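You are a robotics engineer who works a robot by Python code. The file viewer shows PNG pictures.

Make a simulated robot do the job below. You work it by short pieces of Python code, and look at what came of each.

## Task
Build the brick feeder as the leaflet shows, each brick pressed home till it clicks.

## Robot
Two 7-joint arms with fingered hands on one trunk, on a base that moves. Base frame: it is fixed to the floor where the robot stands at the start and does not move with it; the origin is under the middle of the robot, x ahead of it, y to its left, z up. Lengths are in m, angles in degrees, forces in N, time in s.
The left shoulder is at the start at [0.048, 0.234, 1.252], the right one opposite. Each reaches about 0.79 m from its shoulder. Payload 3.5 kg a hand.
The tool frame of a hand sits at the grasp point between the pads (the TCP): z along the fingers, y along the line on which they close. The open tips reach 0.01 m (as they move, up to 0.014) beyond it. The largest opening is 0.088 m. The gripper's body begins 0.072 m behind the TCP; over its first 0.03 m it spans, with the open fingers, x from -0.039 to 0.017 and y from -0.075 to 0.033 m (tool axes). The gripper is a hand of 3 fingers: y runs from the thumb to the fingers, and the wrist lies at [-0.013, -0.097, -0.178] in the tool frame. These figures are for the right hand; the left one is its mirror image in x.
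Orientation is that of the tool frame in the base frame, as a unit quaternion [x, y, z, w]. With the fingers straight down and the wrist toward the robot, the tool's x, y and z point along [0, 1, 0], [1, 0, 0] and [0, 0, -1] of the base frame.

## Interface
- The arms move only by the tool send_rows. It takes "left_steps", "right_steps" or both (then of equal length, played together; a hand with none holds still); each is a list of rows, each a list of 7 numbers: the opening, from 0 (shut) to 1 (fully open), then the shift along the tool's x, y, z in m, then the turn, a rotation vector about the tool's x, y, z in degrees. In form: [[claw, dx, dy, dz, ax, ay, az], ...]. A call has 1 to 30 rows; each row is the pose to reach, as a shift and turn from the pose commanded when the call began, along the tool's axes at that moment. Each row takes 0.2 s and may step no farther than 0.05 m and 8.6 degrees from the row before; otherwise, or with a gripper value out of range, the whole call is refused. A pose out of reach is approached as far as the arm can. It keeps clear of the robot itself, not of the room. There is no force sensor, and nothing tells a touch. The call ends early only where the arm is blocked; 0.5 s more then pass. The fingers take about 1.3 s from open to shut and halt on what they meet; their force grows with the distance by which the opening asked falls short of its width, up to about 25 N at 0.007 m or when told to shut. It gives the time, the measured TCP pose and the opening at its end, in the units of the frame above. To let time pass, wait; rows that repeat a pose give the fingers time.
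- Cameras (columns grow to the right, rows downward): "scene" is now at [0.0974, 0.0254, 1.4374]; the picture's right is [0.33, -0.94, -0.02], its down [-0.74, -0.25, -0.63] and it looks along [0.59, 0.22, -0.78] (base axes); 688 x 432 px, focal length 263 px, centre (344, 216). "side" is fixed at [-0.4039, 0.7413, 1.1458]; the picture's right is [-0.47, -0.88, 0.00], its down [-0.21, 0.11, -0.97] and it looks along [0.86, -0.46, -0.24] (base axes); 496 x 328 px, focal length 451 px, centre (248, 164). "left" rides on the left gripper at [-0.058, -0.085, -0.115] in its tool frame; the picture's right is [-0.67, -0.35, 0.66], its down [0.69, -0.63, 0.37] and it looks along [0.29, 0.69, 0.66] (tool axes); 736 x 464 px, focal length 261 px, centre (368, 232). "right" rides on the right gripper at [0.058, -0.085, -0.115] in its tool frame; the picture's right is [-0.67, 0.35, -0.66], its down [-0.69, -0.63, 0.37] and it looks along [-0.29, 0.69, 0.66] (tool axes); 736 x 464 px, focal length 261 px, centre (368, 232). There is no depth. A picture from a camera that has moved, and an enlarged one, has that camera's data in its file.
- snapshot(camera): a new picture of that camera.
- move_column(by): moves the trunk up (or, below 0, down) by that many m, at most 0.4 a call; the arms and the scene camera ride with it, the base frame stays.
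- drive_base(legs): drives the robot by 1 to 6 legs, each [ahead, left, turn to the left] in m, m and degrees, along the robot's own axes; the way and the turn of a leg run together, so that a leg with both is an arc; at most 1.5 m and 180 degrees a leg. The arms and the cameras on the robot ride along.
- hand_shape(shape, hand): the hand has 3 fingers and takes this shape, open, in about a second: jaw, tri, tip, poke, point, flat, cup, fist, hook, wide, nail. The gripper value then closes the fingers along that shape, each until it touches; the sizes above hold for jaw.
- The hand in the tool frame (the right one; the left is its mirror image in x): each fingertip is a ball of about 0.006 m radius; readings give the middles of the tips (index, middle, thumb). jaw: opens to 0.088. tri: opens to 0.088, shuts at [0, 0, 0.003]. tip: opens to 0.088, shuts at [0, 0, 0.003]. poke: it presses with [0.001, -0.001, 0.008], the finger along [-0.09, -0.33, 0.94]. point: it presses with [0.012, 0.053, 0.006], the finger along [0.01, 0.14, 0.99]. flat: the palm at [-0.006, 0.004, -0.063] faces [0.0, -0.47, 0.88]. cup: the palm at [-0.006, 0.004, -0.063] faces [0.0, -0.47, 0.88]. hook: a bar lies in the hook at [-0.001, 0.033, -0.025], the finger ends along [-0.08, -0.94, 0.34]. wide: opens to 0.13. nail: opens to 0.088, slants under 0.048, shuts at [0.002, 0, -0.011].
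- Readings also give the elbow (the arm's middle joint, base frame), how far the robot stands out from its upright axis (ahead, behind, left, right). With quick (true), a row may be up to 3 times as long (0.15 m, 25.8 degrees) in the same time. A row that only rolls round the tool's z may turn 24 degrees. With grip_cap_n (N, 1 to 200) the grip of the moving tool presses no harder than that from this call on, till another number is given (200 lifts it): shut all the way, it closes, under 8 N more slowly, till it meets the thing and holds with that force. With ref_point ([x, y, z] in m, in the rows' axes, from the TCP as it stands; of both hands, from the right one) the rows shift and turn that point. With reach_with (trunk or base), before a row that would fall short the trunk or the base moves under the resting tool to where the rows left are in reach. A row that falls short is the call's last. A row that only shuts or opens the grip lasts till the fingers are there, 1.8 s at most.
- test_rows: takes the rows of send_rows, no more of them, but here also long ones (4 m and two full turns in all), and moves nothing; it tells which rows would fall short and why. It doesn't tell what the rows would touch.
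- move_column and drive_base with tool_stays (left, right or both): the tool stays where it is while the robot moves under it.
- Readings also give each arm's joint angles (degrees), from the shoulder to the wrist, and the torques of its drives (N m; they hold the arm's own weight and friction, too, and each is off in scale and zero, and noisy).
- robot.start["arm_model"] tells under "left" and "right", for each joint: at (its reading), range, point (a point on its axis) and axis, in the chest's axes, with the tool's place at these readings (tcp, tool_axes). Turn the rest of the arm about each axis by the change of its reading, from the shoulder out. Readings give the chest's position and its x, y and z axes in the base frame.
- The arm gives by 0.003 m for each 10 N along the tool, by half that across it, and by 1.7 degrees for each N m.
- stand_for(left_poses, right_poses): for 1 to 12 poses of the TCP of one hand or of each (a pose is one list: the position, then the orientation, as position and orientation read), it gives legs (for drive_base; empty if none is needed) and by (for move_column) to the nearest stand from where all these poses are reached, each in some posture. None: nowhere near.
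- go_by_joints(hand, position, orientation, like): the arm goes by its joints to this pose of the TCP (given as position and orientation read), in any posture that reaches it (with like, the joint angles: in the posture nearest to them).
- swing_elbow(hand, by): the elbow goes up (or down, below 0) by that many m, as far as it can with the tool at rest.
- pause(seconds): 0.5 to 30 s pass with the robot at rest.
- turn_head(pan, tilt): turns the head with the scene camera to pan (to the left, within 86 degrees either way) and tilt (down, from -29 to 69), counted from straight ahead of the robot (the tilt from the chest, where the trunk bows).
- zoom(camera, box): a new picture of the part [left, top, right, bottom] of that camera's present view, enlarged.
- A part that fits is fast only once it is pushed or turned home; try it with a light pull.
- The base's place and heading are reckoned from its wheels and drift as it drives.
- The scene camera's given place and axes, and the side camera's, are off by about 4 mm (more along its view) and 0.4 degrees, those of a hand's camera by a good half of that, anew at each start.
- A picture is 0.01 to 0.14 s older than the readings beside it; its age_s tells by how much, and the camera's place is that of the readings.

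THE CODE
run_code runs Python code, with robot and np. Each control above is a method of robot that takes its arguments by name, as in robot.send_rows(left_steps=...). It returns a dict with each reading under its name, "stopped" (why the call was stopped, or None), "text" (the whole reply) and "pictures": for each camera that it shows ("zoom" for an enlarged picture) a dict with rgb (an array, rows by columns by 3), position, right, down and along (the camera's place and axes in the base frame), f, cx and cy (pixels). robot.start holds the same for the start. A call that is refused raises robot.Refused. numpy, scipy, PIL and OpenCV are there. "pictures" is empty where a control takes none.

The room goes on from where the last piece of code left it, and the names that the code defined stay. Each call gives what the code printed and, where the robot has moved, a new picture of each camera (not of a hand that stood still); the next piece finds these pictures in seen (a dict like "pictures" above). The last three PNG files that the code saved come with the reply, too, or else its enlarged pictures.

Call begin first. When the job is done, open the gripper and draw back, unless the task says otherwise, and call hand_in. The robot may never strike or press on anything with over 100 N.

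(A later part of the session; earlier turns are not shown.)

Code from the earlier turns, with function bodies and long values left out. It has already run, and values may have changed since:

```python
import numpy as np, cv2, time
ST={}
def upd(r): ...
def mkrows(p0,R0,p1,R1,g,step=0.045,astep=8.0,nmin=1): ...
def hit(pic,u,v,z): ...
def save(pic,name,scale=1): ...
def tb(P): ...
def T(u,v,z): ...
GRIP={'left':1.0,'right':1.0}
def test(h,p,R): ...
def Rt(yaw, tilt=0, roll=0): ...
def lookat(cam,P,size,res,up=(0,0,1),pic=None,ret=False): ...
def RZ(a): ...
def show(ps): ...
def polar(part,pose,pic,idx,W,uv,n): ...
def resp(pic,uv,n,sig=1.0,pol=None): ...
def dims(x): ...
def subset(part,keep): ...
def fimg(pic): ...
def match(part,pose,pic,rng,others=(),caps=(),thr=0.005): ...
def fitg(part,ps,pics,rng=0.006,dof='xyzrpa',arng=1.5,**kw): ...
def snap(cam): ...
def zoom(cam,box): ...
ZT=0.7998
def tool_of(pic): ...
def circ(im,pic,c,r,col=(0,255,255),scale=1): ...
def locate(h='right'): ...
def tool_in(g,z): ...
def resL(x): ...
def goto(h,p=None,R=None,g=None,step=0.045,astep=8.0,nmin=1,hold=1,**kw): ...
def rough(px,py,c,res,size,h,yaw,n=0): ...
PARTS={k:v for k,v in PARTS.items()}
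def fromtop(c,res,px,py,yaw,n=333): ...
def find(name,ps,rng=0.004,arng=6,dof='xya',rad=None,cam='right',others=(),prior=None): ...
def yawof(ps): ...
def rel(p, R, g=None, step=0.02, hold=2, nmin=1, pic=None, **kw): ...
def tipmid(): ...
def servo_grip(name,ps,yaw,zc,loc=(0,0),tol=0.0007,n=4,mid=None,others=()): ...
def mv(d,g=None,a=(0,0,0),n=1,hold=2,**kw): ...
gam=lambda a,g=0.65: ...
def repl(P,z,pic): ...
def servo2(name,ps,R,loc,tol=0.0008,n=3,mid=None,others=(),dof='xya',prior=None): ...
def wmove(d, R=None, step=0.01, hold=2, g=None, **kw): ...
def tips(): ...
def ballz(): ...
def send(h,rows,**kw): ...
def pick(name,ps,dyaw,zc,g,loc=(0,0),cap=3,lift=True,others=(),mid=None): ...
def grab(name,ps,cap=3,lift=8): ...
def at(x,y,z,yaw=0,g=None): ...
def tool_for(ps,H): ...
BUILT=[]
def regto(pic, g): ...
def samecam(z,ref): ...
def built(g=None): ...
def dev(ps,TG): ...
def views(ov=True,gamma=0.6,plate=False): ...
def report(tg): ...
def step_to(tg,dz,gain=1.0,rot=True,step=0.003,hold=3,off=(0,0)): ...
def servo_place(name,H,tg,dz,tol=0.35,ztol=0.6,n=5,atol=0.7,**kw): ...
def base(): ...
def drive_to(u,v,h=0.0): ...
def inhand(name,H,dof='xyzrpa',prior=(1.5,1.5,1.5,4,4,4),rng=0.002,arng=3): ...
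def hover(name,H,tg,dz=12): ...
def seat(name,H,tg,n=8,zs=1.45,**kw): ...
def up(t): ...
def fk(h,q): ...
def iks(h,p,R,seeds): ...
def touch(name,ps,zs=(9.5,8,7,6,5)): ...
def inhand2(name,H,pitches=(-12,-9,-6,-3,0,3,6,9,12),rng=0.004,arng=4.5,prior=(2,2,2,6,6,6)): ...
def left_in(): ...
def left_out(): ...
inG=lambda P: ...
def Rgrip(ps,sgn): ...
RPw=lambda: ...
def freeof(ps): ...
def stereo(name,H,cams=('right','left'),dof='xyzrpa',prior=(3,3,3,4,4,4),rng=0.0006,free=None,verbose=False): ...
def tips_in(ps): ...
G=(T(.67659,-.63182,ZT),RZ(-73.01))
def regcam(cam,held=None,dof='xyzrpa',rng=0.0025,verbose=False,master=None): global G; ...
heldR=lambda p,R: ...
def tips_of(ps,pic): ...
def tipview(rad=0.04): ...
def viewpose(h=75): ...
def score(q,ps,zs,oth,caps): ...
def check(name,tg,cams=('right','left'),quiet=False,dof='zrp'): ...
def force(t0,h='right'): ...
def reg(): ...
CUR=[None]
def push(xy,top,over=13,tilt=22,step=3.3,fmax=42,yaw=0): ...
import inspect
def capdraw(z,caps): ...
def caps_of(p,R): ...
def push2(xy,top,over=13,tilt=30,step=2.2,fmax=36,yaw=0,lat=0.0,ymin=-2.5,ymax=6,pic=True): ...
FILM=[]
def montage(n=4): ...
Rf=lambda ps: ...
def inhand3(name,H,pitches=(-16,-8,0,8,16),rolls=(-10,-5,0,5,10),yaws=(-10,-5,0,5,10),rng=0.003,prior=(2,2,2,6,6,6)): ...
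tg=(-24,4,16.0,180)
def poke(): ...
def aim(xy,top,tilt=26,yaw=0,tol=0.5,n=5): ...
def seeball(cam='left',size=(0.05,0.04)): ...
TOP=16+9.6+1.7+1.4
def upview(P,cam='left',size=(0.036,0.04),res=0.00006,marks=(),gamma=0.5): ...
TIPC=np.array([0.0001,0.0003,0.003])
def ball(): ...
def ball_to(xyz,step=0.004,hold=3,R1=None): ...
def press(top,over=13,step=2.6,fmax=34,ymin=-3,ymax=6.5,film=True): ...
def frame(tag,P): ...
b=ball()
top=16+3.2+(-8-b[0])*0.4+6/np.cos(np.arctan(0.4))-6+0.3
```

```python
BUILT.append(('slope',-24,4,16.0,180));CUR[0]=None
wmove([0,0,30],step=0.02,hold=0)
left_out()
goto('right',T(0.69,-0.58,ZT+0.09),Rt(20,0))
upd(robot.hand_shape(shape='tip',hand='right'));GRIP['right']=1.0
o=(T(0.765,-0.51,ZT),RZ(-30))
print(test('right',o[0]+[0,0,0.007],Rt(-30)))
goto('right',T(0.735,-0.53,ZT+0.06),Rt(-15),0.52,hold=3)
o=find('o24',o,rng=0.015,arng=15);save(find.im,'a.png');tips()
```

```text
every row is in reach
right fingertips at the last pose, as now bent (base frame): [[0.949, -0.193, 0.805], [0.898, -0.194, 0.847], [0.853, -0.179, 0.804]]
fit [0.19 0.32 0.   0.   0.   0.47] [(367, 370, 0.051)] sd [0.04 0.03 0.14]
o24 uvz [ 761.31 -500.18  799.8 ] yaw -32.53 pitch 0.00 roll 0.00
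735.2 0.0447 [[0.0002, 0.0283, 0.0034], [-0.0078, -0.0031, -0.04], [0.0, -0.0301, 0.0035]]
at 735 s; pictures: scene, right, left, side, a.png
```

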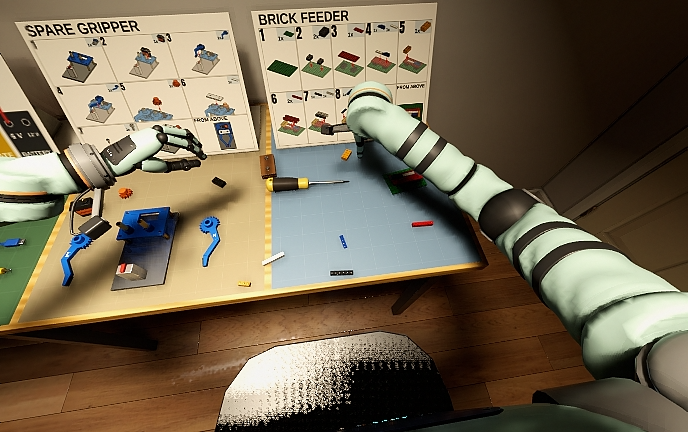

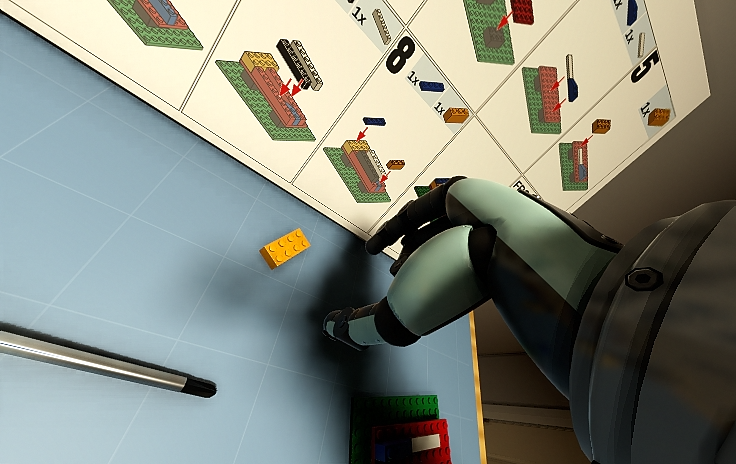

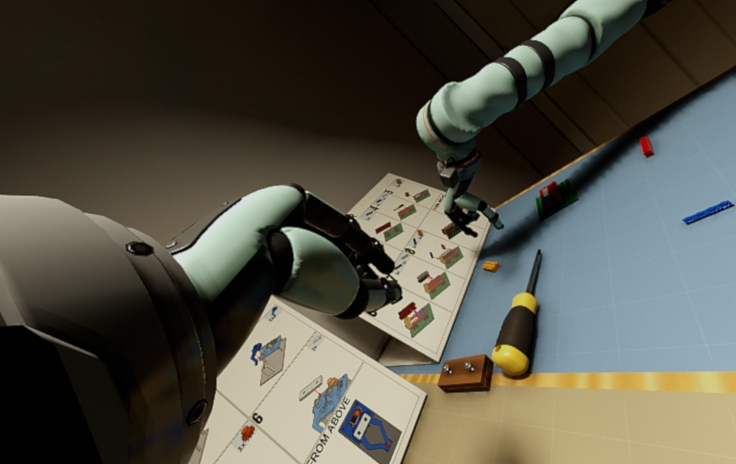

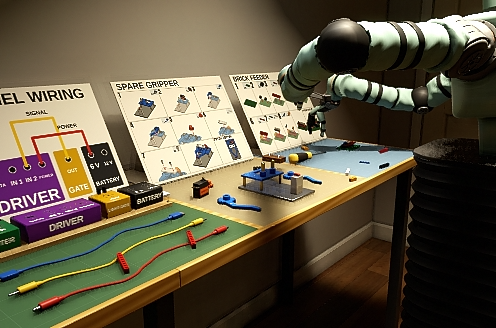

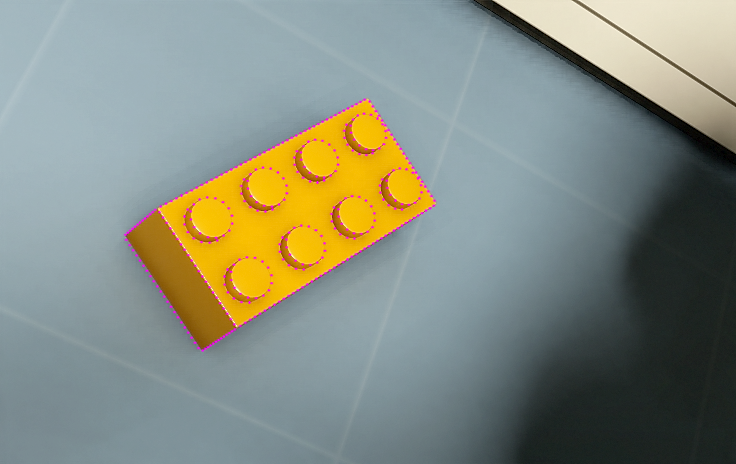

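```python
pic=snap('right');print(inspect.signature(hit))
for px in [(100,64),(250,166),(366,240)]: print(np.round(tb(hit(pic,px,ZT))*1000))
```

```text
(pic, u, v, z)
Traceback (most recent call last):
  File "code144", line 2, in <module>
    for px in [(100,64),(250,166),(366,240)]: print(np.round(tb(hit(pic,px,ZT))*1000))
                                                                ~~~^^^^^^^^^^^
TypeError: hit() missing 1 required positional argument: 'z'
at 735 s; pictures: none, as the robot has not moved
```

```python
for px in [(100,68),(250,166),(366,240)]: print(np.round(tb(hit(pic,*px,ZT))*1000))
```

```text
[ 812. -356.  800.]
[ 812. -451.  800.]
[ 813. -571.  800.]
at 735 s; pictures: none, as the robot has not moved
```

```python
o=pick('o24',o,0,0.007,0.50);save(find.im,'a.png');print(ballz())
```

```text
fit [-0.07 -0.5   0.    0.    0.    0.67] [(370, 397, 0.069)] sd [0.06 0.03 0.15]
o24 uvz [ 761.06 -500.08  799.8 ] yaw -32.61 pitch 0.00 roll 0.00
to go [-1.43  1.94  3.52] [0.09 0.   0.01]
fit [0.16 0.13 0.   0.   0.   0.02] [(372, 396, 0.076)] sd [0.05 0.03 0.16]
o24 uvz [ 762.3  -499.58  799.8 ] yaw -32.59 pitch 0.00 roll 0.00
to go [ 0.88 -0.49 -0.2 ] [ 0.18 -0.06  0.  ]
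fit [ 0.2 -0.5  0.   0.   0.   0. ] [(369, 396, 0.075)] sd [0.05 0.03 0.16]
o24 uvz [ 762.3  -499.58  799.8 ] yaw -32.58 pitch 0.00 roll 0.00
to go [ 0.86 -0.54 14.4 ] [ 0.18 -0.06  0.  ]
fit [ 0.24 -0.1   0.    0.    0.   -0.95] [(381, 432, 0.084)] sd [0.06 0.04 0.15]
o24 uvz [ 761.18 -501.39  799.8 ] yaw -32.79 pitch 0.00 roll 0.00
to go [-1.65  0.58  1.01] [-0.29  0.05 -0.01]
fit [ 0.22 -0.06  0.    0.    0.    0.75] [(391, 432, 0.08)] sd [0.06 0.03 0.15]
o24 uvz [ 761.1  -500.56  799.8 ] yaw -32.78 pitch 0.00 roll 0.00
to go [0.28 0.33 0.11] [-0.06 -0.1   0.13]
0.00710695476453882
at 740 s; pictures: scene, right, side, a.png
```

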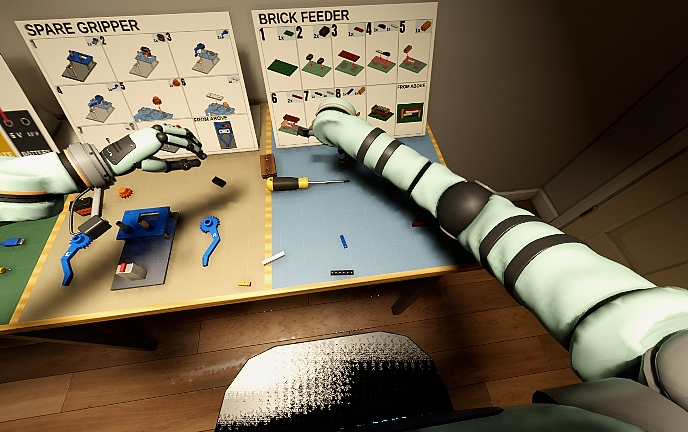

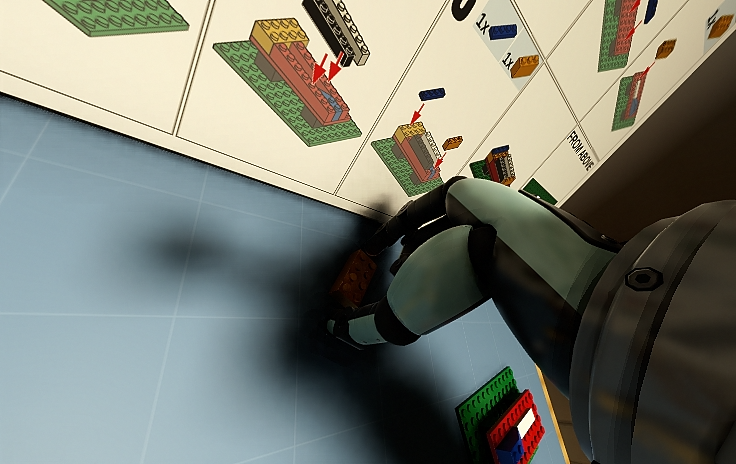

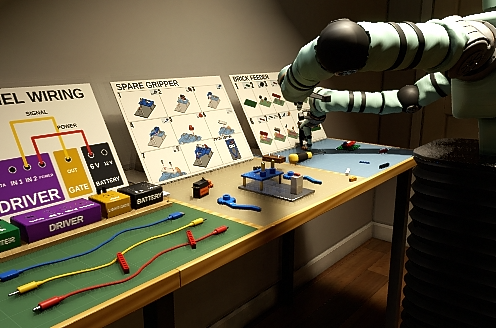

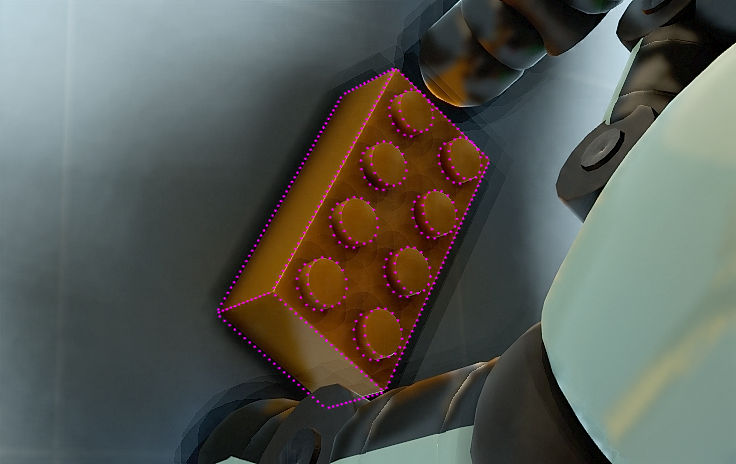

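```python
H=grab('o24',o,cap=3,lift=8);save(find.im,'a.png')
```

```text
741.1 0.0279 [[-0.0006, 0.0222, 0.0041], [-0.0069, -0.0025, -0.0401], [0.0006, -0.0208, 0.0037]]
expected in hand [ 0.9932 -0.7287 10.411 ]
742.3 0.0245 [[0.0002, 0.0198, 0.0044], [-0.0069, -0.0031, -0.0445], [0.0003, -0.0199, 0.0031]]
in hand [ 1.23 -0.32 10.47] by tips [ 1.05 -0.05 10.85] grip height 7.1 uvz [ 761.5  -500.65  807.16] yaw -31.87 pitch 0.63 roll 1.26
at 742 s; pictures: scene, right, side, a.png
```

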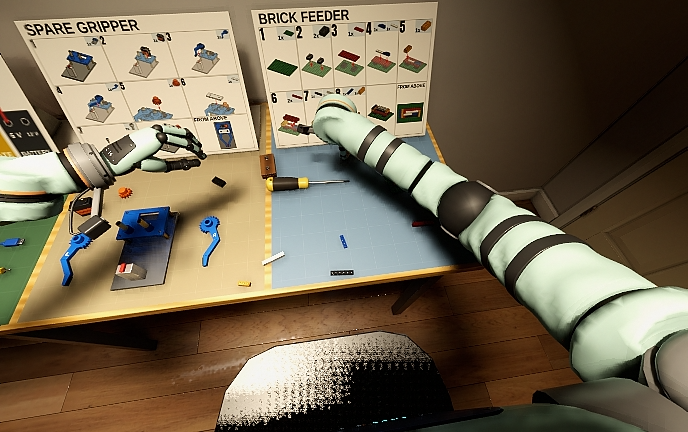

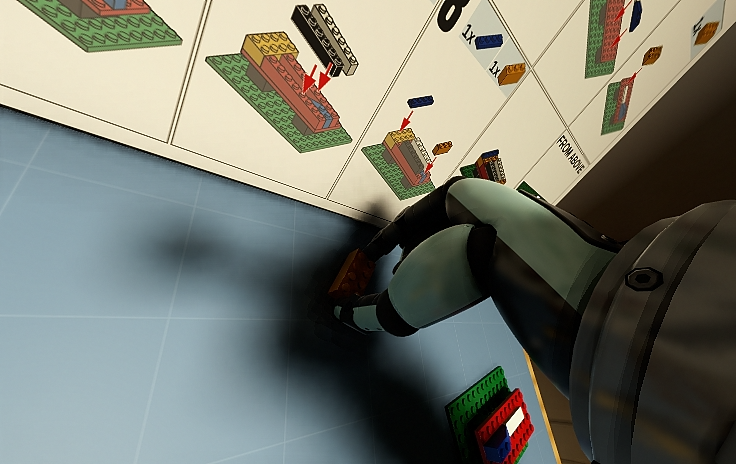

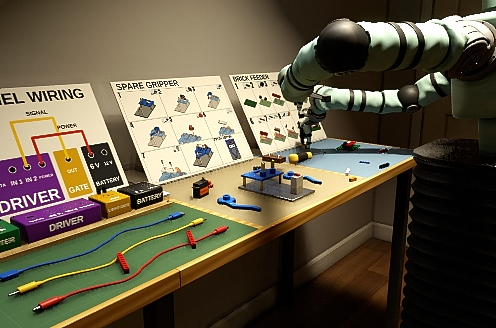

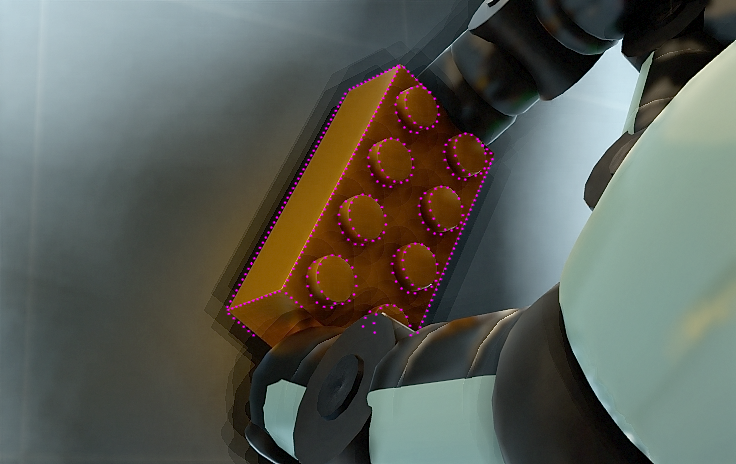

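```python
H=inhand2('o24',H,pitches=(-20,-15,-10,-5,0,5,10,15,20),rng=0.002,arng=3);save(np.vstack([find.im,gam(find.z['rgb'],0.6)]),'a.png')
```

```text
fit [ 0.78 -0.32 -0.48  4.05 -1.29  0.28] [(319, 351, 0.04)] sd [0.38 0.33 0.46 0.51 0.48 0.21]
in hand [ 0.66  0.58 11.38] up [-0.007  0.    -1.   ] uvz [ 761.94 -501.61  806.25] yaw -31.61 pitch 0.11 roll 0.46
at 742 s; pictures: a.png
```

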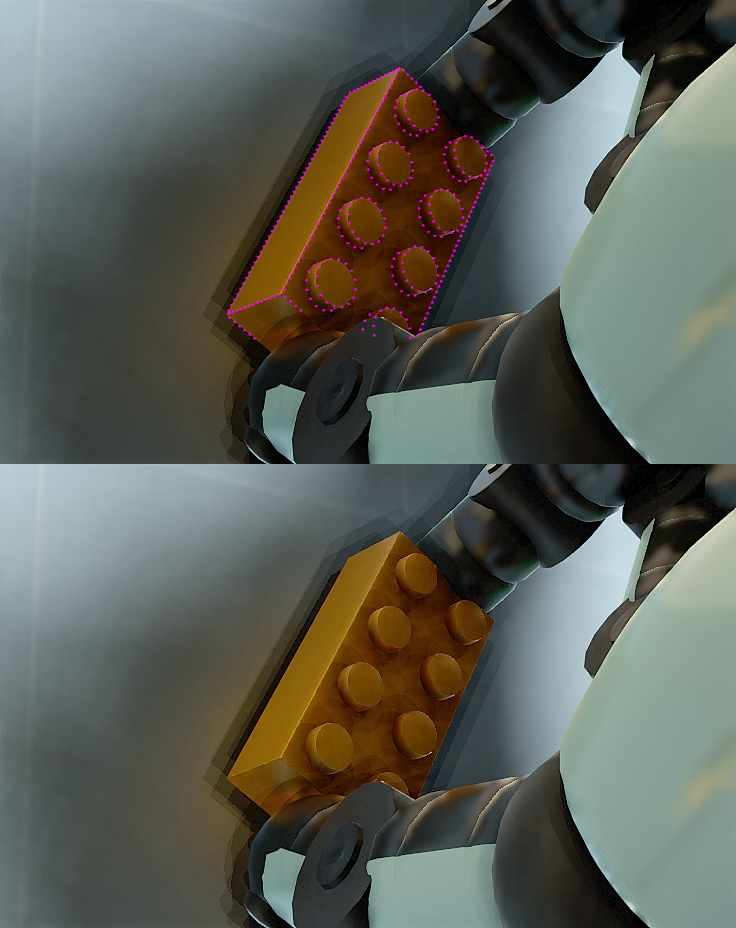

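```python
tg=(32,0,16.0,90);tgo=(32.5,0,16.0,90)
H=(np.array([0.0009,0.0002,0.011]),H[1])
wmove([-25,0,55],step=0.012,hold=0)
hover('o24',H,tgo,dz=10);left_in();tips()
H=stereo('o24',H,rng=0.001);report(tgo);H=stereo('o24',H,rng=0);report(tgo);save(views(),'a.png')
```

```text
751.5 0.024 [[0.0002, 0.0198, 0.0044], [-0.0068, -0.0024, -0.0449], [0.0003, -0.0199, 0.0031]]
dev [ 2.33  0.65 10.36] rot [-0.41 -0.52 -1.46] | hand [ 1.19  0.53 11.1 ] [0.06, 0.16] j1 10.4 j6 0.22
dev [ 2.34  0.65 10.36] rot [-0.41 -0.51 -1.46] | hand [ 1.18  0.54 11.1 ] [0.06, 0.16] j1 10.4 j6 0.22
at 752 s; pictures: scene, right, left, side, a.png
```

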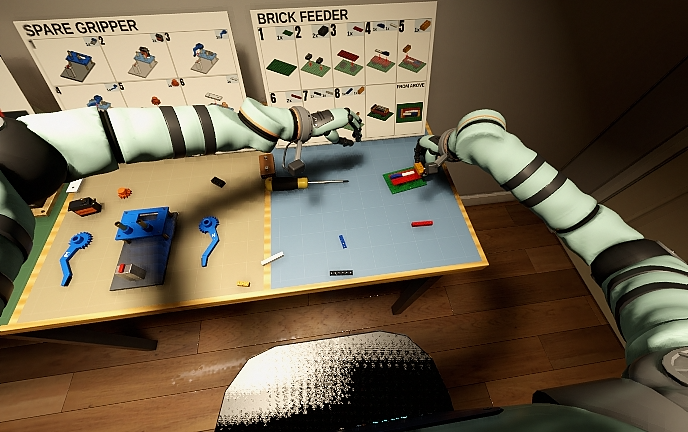

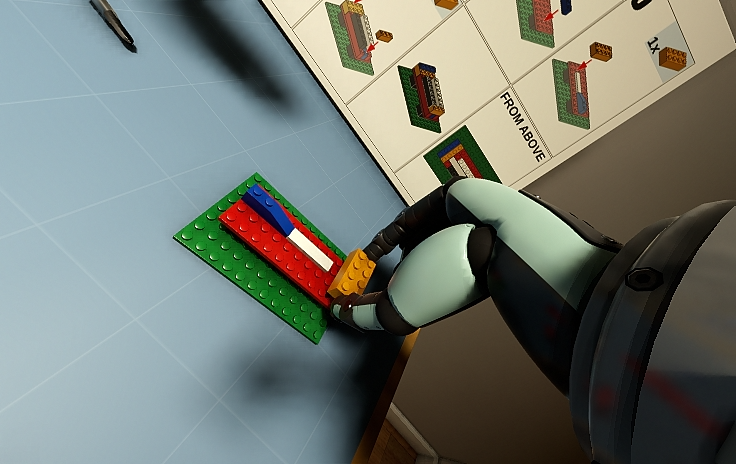

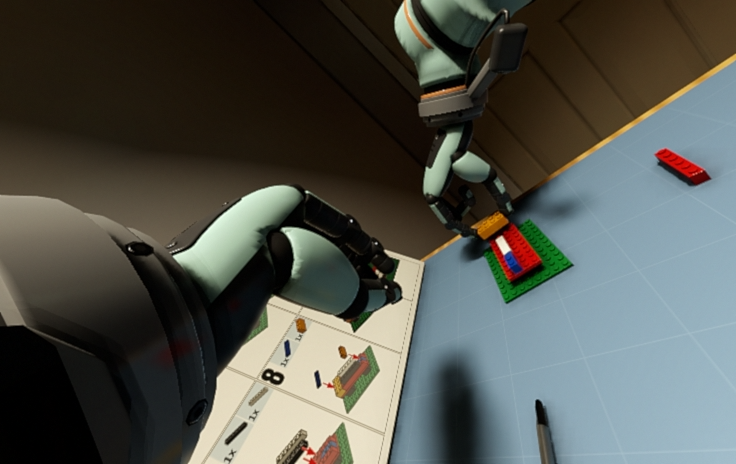

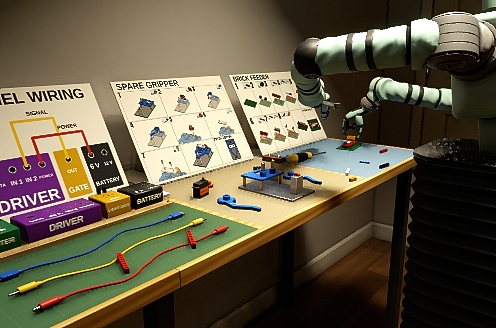

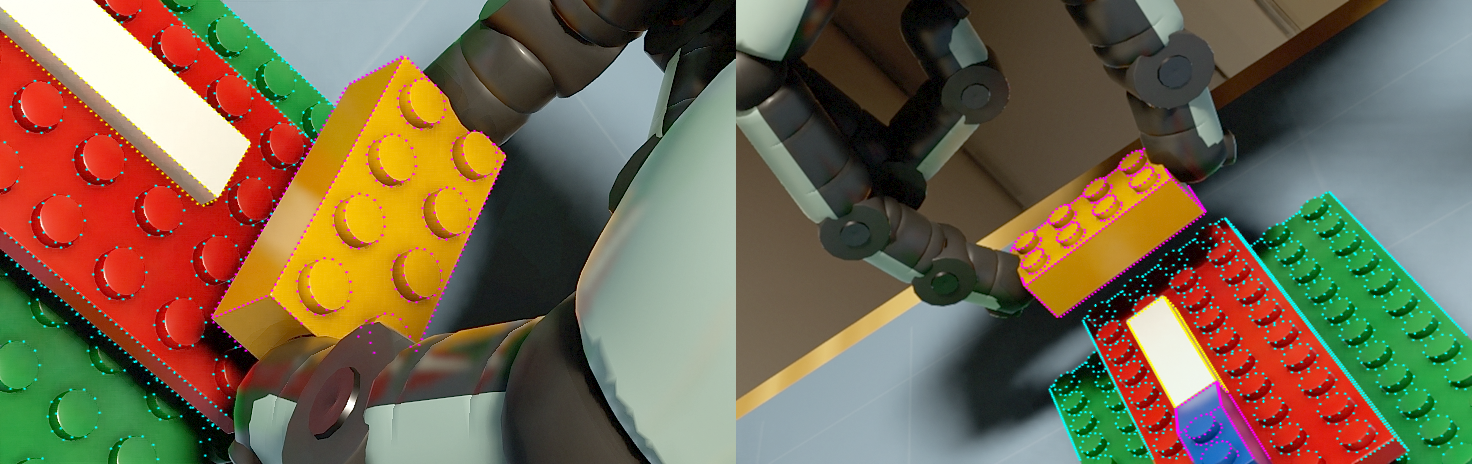

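```python
H=servo_place('o24',H,tgo,4.5,n=4,tol=0.4)
H=servo_place('o24',H,tgo,2.6,n=2,tol=0.55,ztol=0.5)
H,ok=seat('o24',H,tg,n=6);tips();save(views(),'a.png')
```

```text
dev [ 2.34  0.65 10.36] rot [-0.41 -0.51 -1.46] | hand [ 1.18  0.54 11.1 ] [0.06, 0.16] j1 10.4 j6 0.22
dev [-1.93  0.06  4.74] rot [-0.13  0.1  -0.3 ] | hand [ 1.31  0.4  10.97] [0.07, 0.2] j1 10.4 j6 0.20
base now uvz [ 660.92 -638.17  799.8 ] yaw -78.86 pitch 0.00 roll 0.00
dev [-1.24  0.19  5.06] rot [-0.07 -0.03 -0.27] | hand [ 1.24  0.51 11.08] [0.07, 0.18] j1 10.1 j6 0.22
dev [ 0.02 -0.    4.43] rot [-0.12 -0.07 -0.25] | hand [ 1.23  0.48 11.06] [0.07, 0.18] j1 10.1 j6 0.20
dev [ 0.02 -0.    4.43] rot [-0.12 -0.07 -0.25] | hand [ 1.23  0.48 11.06] [0.07, 0.18] j1 10.1 j6 0.20
dev [ 0.   -0.89  2.58] rot [-0.13  0.03 -0.27] | hand [ 1.25  0.5  11.07] [0.07, 0.19] j1 10.1 j6 0.23
dev [-0.24  0.35  2.85] rot [-0.1   0.   -0.29] | hand [ 1.29  0.43 11.  ] [0.07, 0.19] j1 9.9 j6 0.20
dev [ 0.52 -0.76  2.06] rot [-0.11  0.16 -0.29] | hand [ 1.33  0.39 10.94] [0.07, 0.18] j1 10.2 j6 0.25
dev [0.83 0.42 2.36] rot [-0.12 -0.53  1.67] | hand [ 0.57  0.49 11.13] [0.07, 0.17] j1 10.0 j6 0.22
dev [-0.28 -0.17  2.53] rot [-0.01  0.15 -0.46] | hand [ 0.8   0.44 11.07] [0.07, 0.19] j1 10.4 j6 0.23
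dev [-0.08 -0.09  1.59] rot [ 0.    0.56 -0.06] | hand [ 0.89  0.41 11.06] [0.06, 0.17] j1 10.2 j6 0.22
dev [-0.04 -0.04  1.43] rot [-0.05  0.36 -0.04] | hand [ 1.05  0.34 10.39] [0.06, 0.17] j1 8.9 j6 0.21
seated
761.7 0.024 [[0.0002, 0.0198, 0.0044], [-0.0068, -0.0024, -0.0449], [-0.0001, -0.0197, 0.0032]]
at 762 s; pictures: scene, right, side, a.png
```

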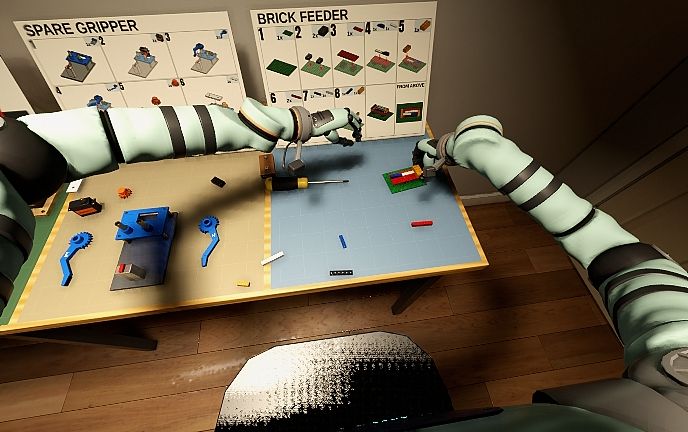

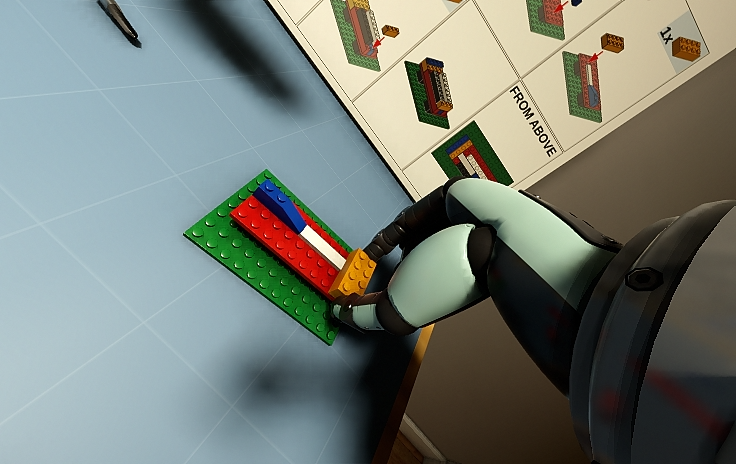

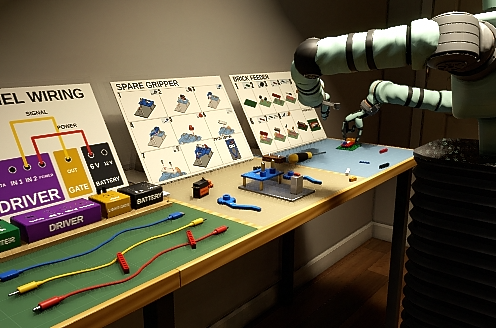

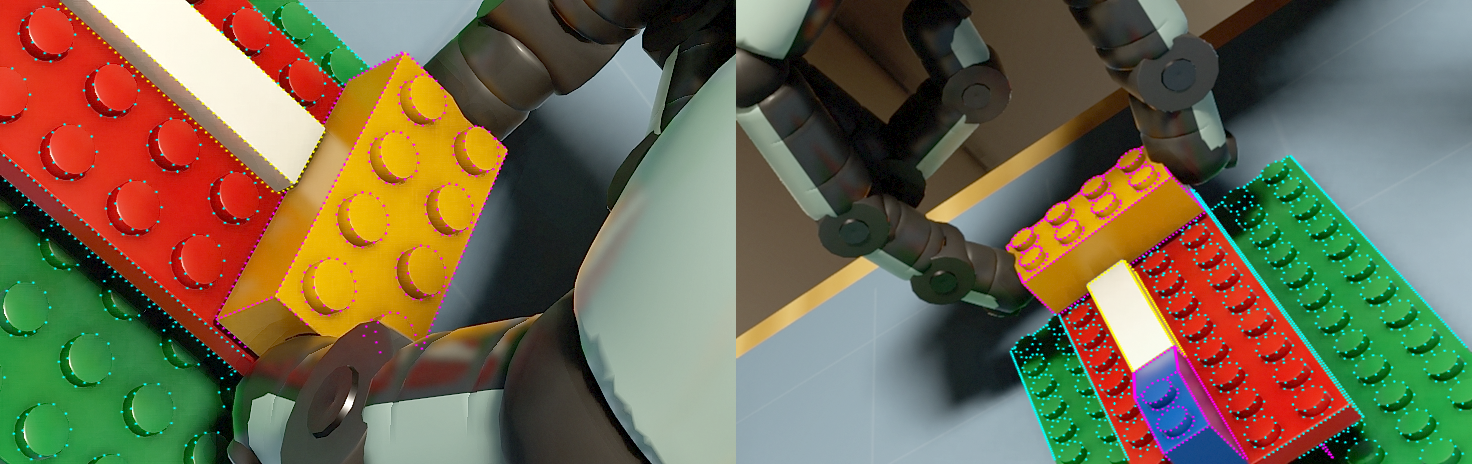

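```python
mv([0,0,0],g=0.45,hold=2)
wmove([0,0,4],step=0.002,hold=0);wmove([0,0,40],step=0.01,hold=1)
poke()
CUR[0]=lambda p,R:(PARTS['o24'],at(32,0,16.8,90))
goto('right',at(31,0,52)[0],Rt(yawof(G)+180,26),hold=3)
reg();check('o24',tg)
TOP=16+9.6+1.4+0.7
aim((31.5,8),TOP,yaw=90,tol=0.7);press(TOP,over=14);f1=list(FILM)
aim((31.5,-8),TOP-0.5,yaw=90,tol=0.7);press(TOP-0.5,over=14);FILM[:0]=f1;save(montage(4),'b.png')
wmove([0,0,22],step=0.01,hold=2);reg();check('o24',tg);save(views(),'a.png');print(show(G))
```

```text
base now uvz [ 662.74 -637.29  799.8 ] yaw -79.31 pitch 0.00 roll 0.00
check o24 gap (36,-12):1.41 (28,-12):1.40 (36,12):1.50 (28,12):1.49 [0.07, 0.15]
! plate fit right 0.24
aim [31.9  8.  36. ]
Traceback (most recent call last):
  File "code151", line 8, in <module>
    aim((31.5,8),TOP,yaw=90,tol=0.7);press(TOP,over=14);f1=list(FILM)
                                     ~~~~~^^^^^^^^^^^^^
  File "code141", line 4, in press
    s=min(step+(gap if tot==0 else 0),gap+over-tot);mv(Rw.apply([0,0,-s]),n=max(1,int(s/1.0)),hold=2);tot+=s
                                                    ~~^^^^^^^^^^^^^^^^^^^^^^^^^^^^^^^^^^^^^^^^^^^^^^^
  File "code35", line 5, in mv
    return send('right',rows+[rows[-1]]*hold,**kw)
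  File "code50", line 7, in send
    if r['stopped'] or odd: raise RuntimeError('send: %s %s'%(r['stopped'],odd))
                            ^^^^^^^^^^^^^^^^^^^^^^^^^^^^^^^^^^^^^^^^^^^^^^^^^^^^
RuntimeError: send: None ['right hand out of reach, approached as far as the arm can: row 2 (row 2: the arm is stretched; short by 0.003 m and 0.0 degrees)']
at 780 s; pictures: scene, right, side, 2409_zoom.png, 2410_zoom.png, 2413_zoom.png
```

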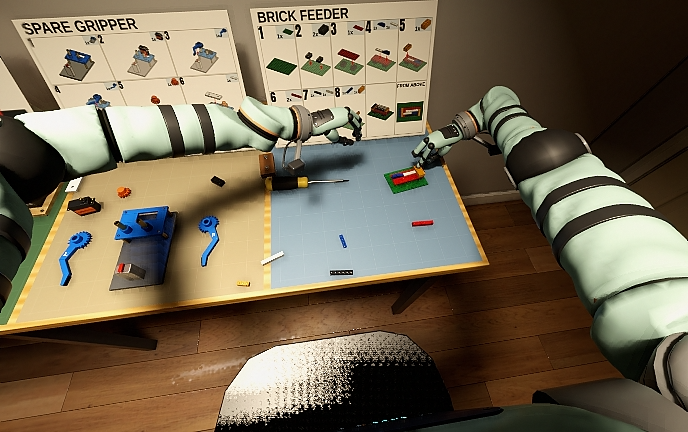

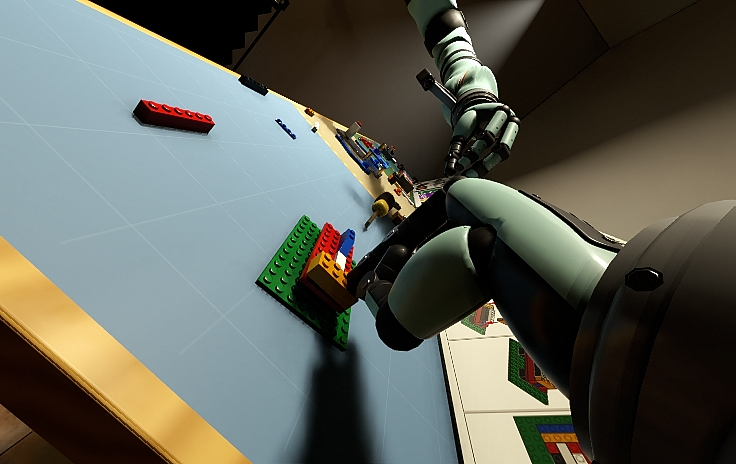

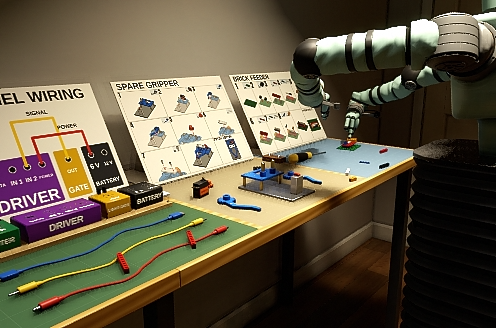

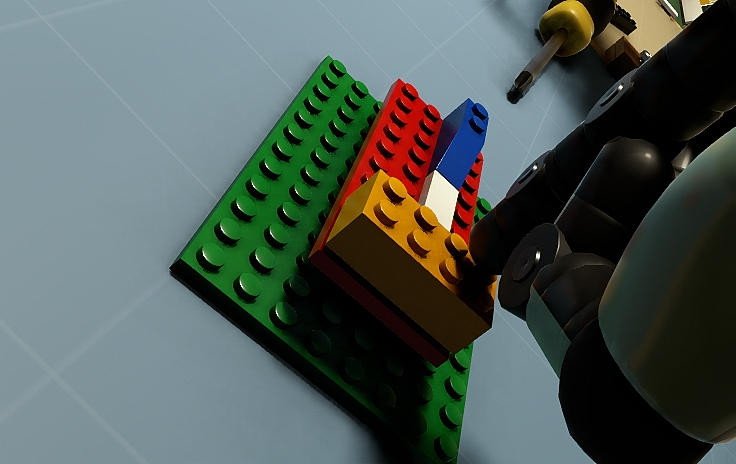

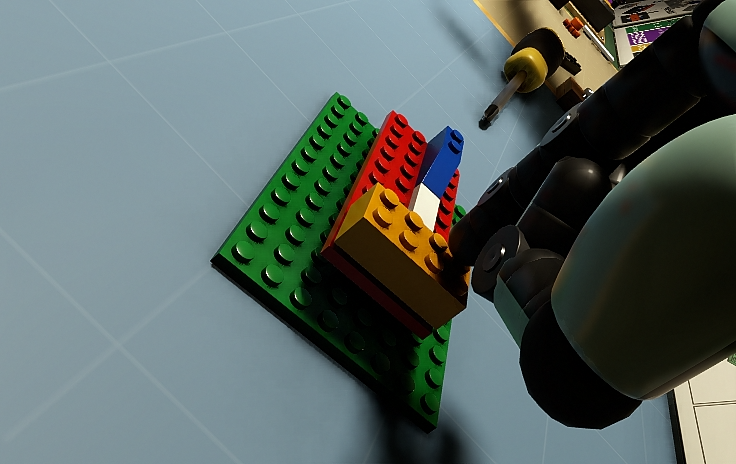

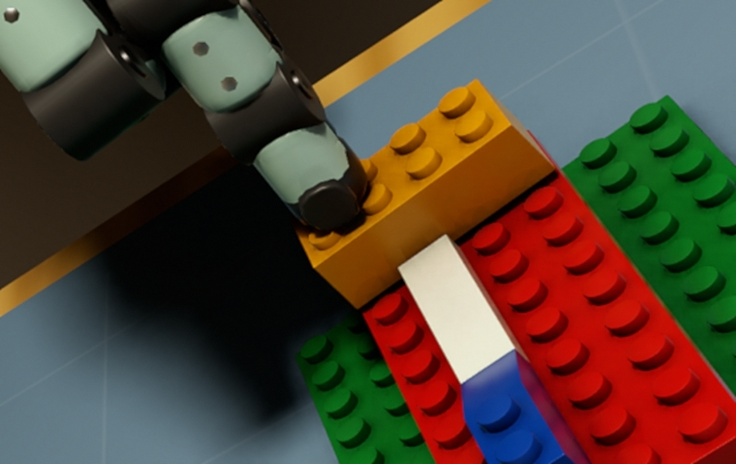

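```python
print(ST['right_joint angles'])
wmove([0,0,14],step=0.005,hold=1)
goto('right',at(31,6,50)[0],Rt(yawof(G)+90+45,26),hold=3);print(ST['right_joint angles'])
aim((31.5,8),TOP,yaw=45,tol=0.7);press(TOP,over=14);f1=list(FILM)
aim((31.5,-8),TOP-0.5,yaw=45,tol=0.7);press(TOP-0.5,over=14);FILM[:0]=f1;save(montage(5),'b.png')
wmove([0,0,22],step=0.01,hold=2);viewpose(65);reg();check('o24',tg);save(views(),'a.png');print(show(G))
```

```text
[69.1, 31.5, -19.8, 5.4, 147.5, -132.8, -71.1]
[26.3, 41.4, -5.6, 84.5, 111.3, -68.7, -39.4]
base now uvz [ 663.23 -640.7   799.8 ] yaw -78.20 pitch 0.00 roll 0.00
aim [31.4  7.7 36.5]
press [31.4  7.7 36.5] 3mm:3N(2,1) 5mm:8N(2,1) 8mm:14N(2,1) 10mm:19N(2,1) 13mm:22N(2,1) 14mm:25N(1,2)
base now uvz [ 662.97 -638.8   799.8 ] yaw -77.98 pitch 0.00 roll 0.00
aim [31.9 -8.3 35.8]
press [31.9 -8.3 35.8] 3mm:4N(2,0) 5mm:11N(2,2) 8mm:14N(1,2) 10mm:20N(2,2) 13mm:24N(2,2) 14mm:26N(2,2)
base now uvz [ 662.44 -642.27  799.8 ] yaw -78.08 pitch 0.00 roll 0.00
check o24 gap (36,-12):0.99 (28,-12):0.40 (36,12):1.02 (28,12):0.43 [0.06, 0.18]
uvz [ 662.44 -642.27  799.8 ] yaw -78.08 pitch 0.00 roll 0.00
at 807 s; pictures: scene, right, side, b.png, a.png
```

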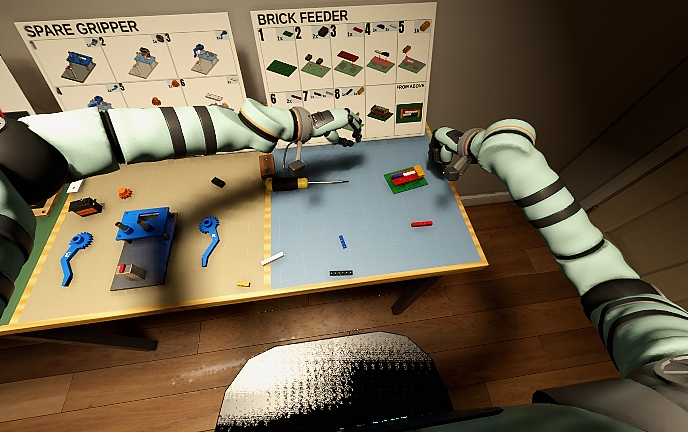

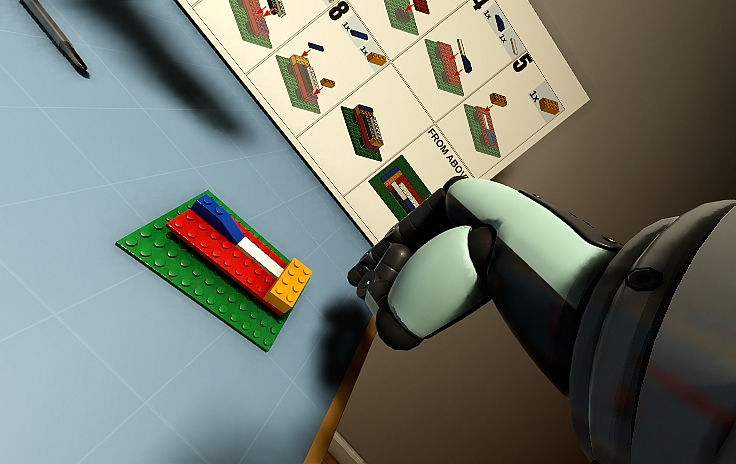

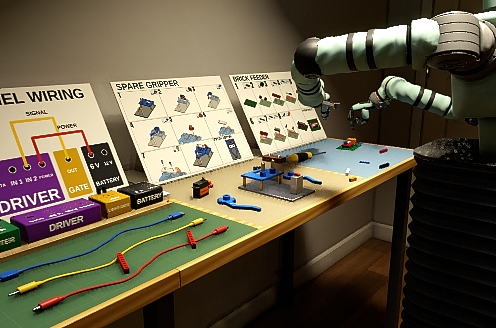

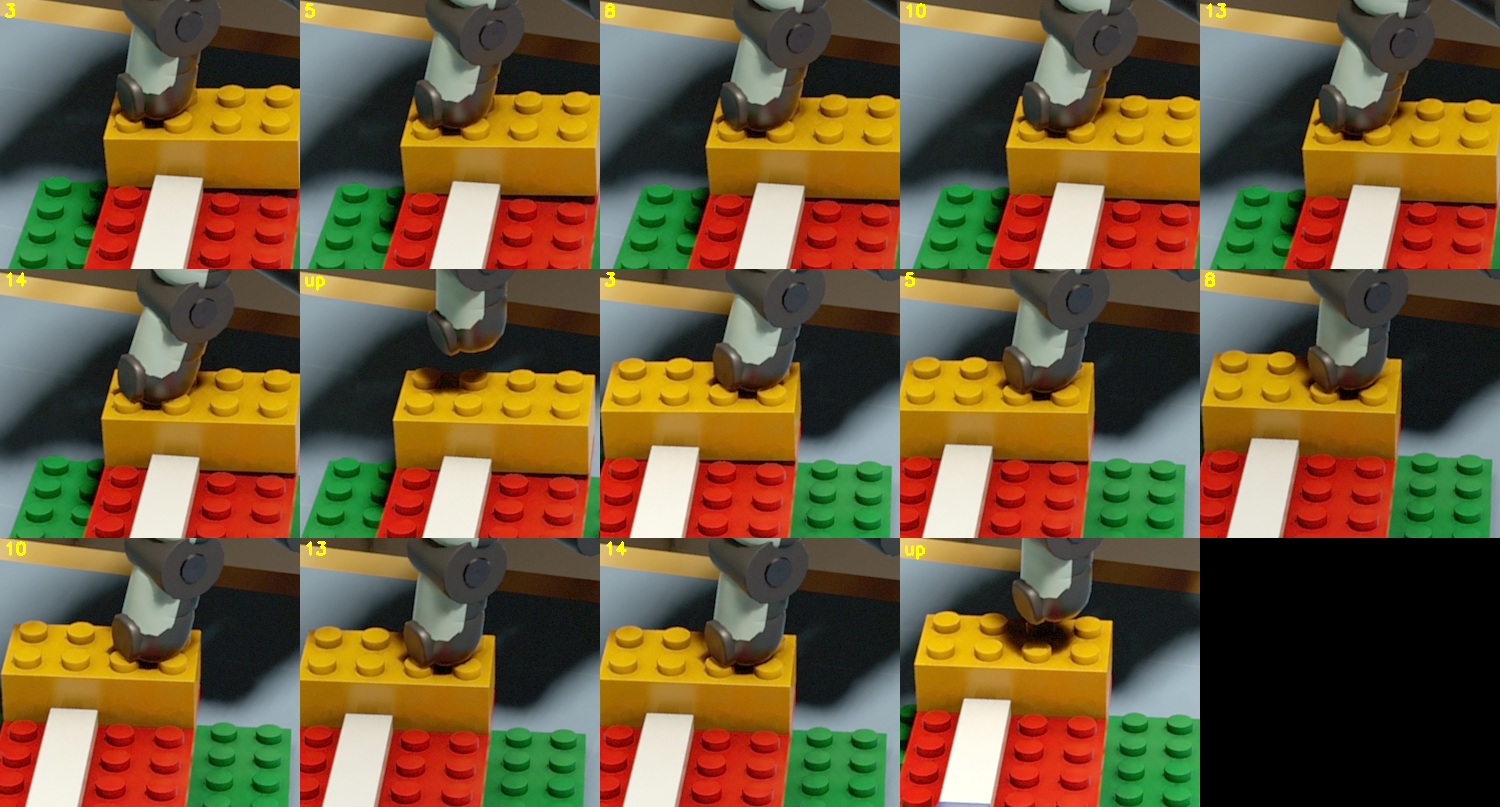

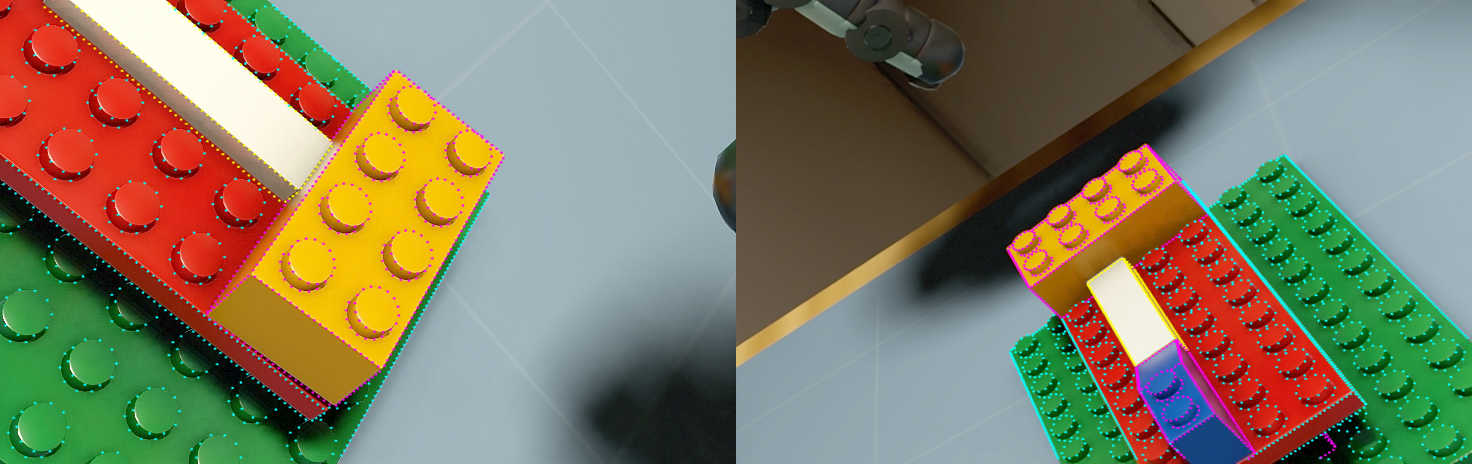

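```python
CUR[0]=lambda p,R:(PARTS['o24'],at(32,0,16.5,90))
TOP=16+9.6+0.9+1.4
goto('right',at(36,0,48)[0],Rt(yawof(G)+90+45,26),hold=2)
aim((35.7,0),TOP,yaw=45,tol=0.7);press(TOP,over=15);save(montage(4),'b.png')
wmove([0,0,22],step=0.01,hold=0);viewpose(65);reg();check('o24',tg);save(views(),'a.png');print(show(G))
```

```text
aim [36.   0.2 37. ]
press [36.   0.2 37. ] 3mm:3N(1,2) 5mm:8N(1,2) 8mm:15N(2,1) 10mm:18N(2,-1) 13mm:23N(1,-2) 15mm:27N(1,-2)
base now uvz [ 654.94 -647.32  799.8 ] yaw -79.04 pitch 0.00 roll 0.00
base now uvz [ 656.09 -652.84  799.8 ] yaw -79.07 pitch 0.00 roll 0.00
check o24 gap (36,-12):0.08 (28,-12):0.06 (36,12):0.10 (28,12):0.08 [0.07, 0.15]
uvz [ 656.09 -652.84  799.8 ] yaw -79.07 pitch 0.00 roll 0.00
at 822 s; pictures: scene, side, b.png, a.png
```

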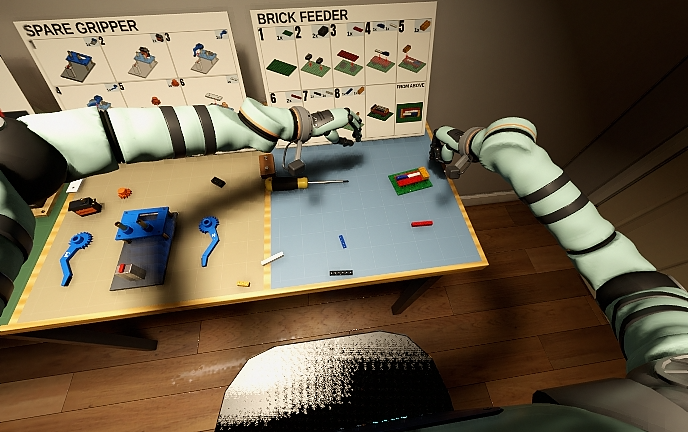

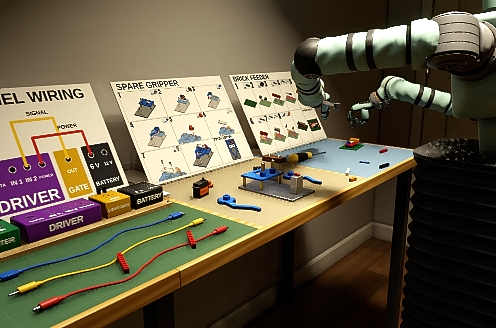

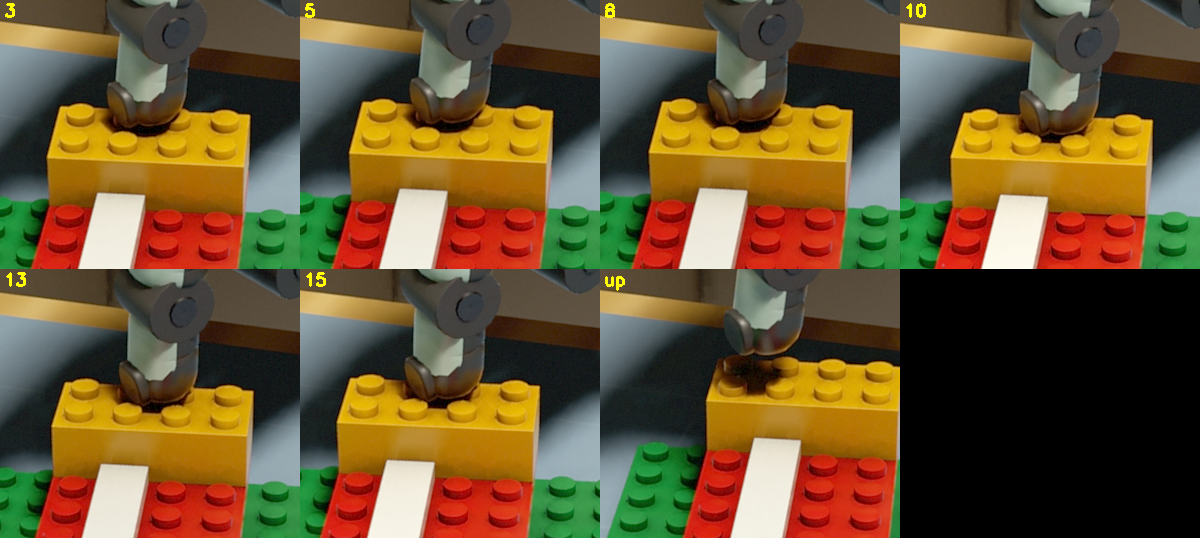

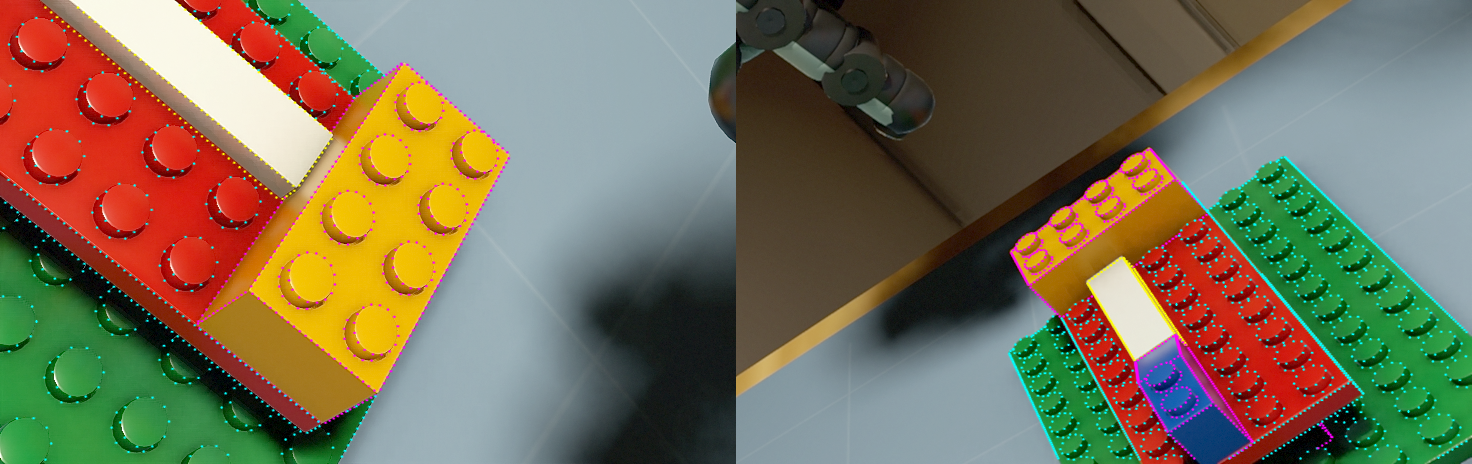

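```python
BUILT.append(('o24',32,0,16.0,90));CUR[0]=None
upd(robot.turn_head(pan=-45,tilt=45));pic=snap('scene');save(gam(pic['rgb'],0.5),'a.png',2)
upd(robot.turn_head(pan=-8,tilt=52));picR=pic
```

```text
at 825 s; pictures: scene, side, a.png
```

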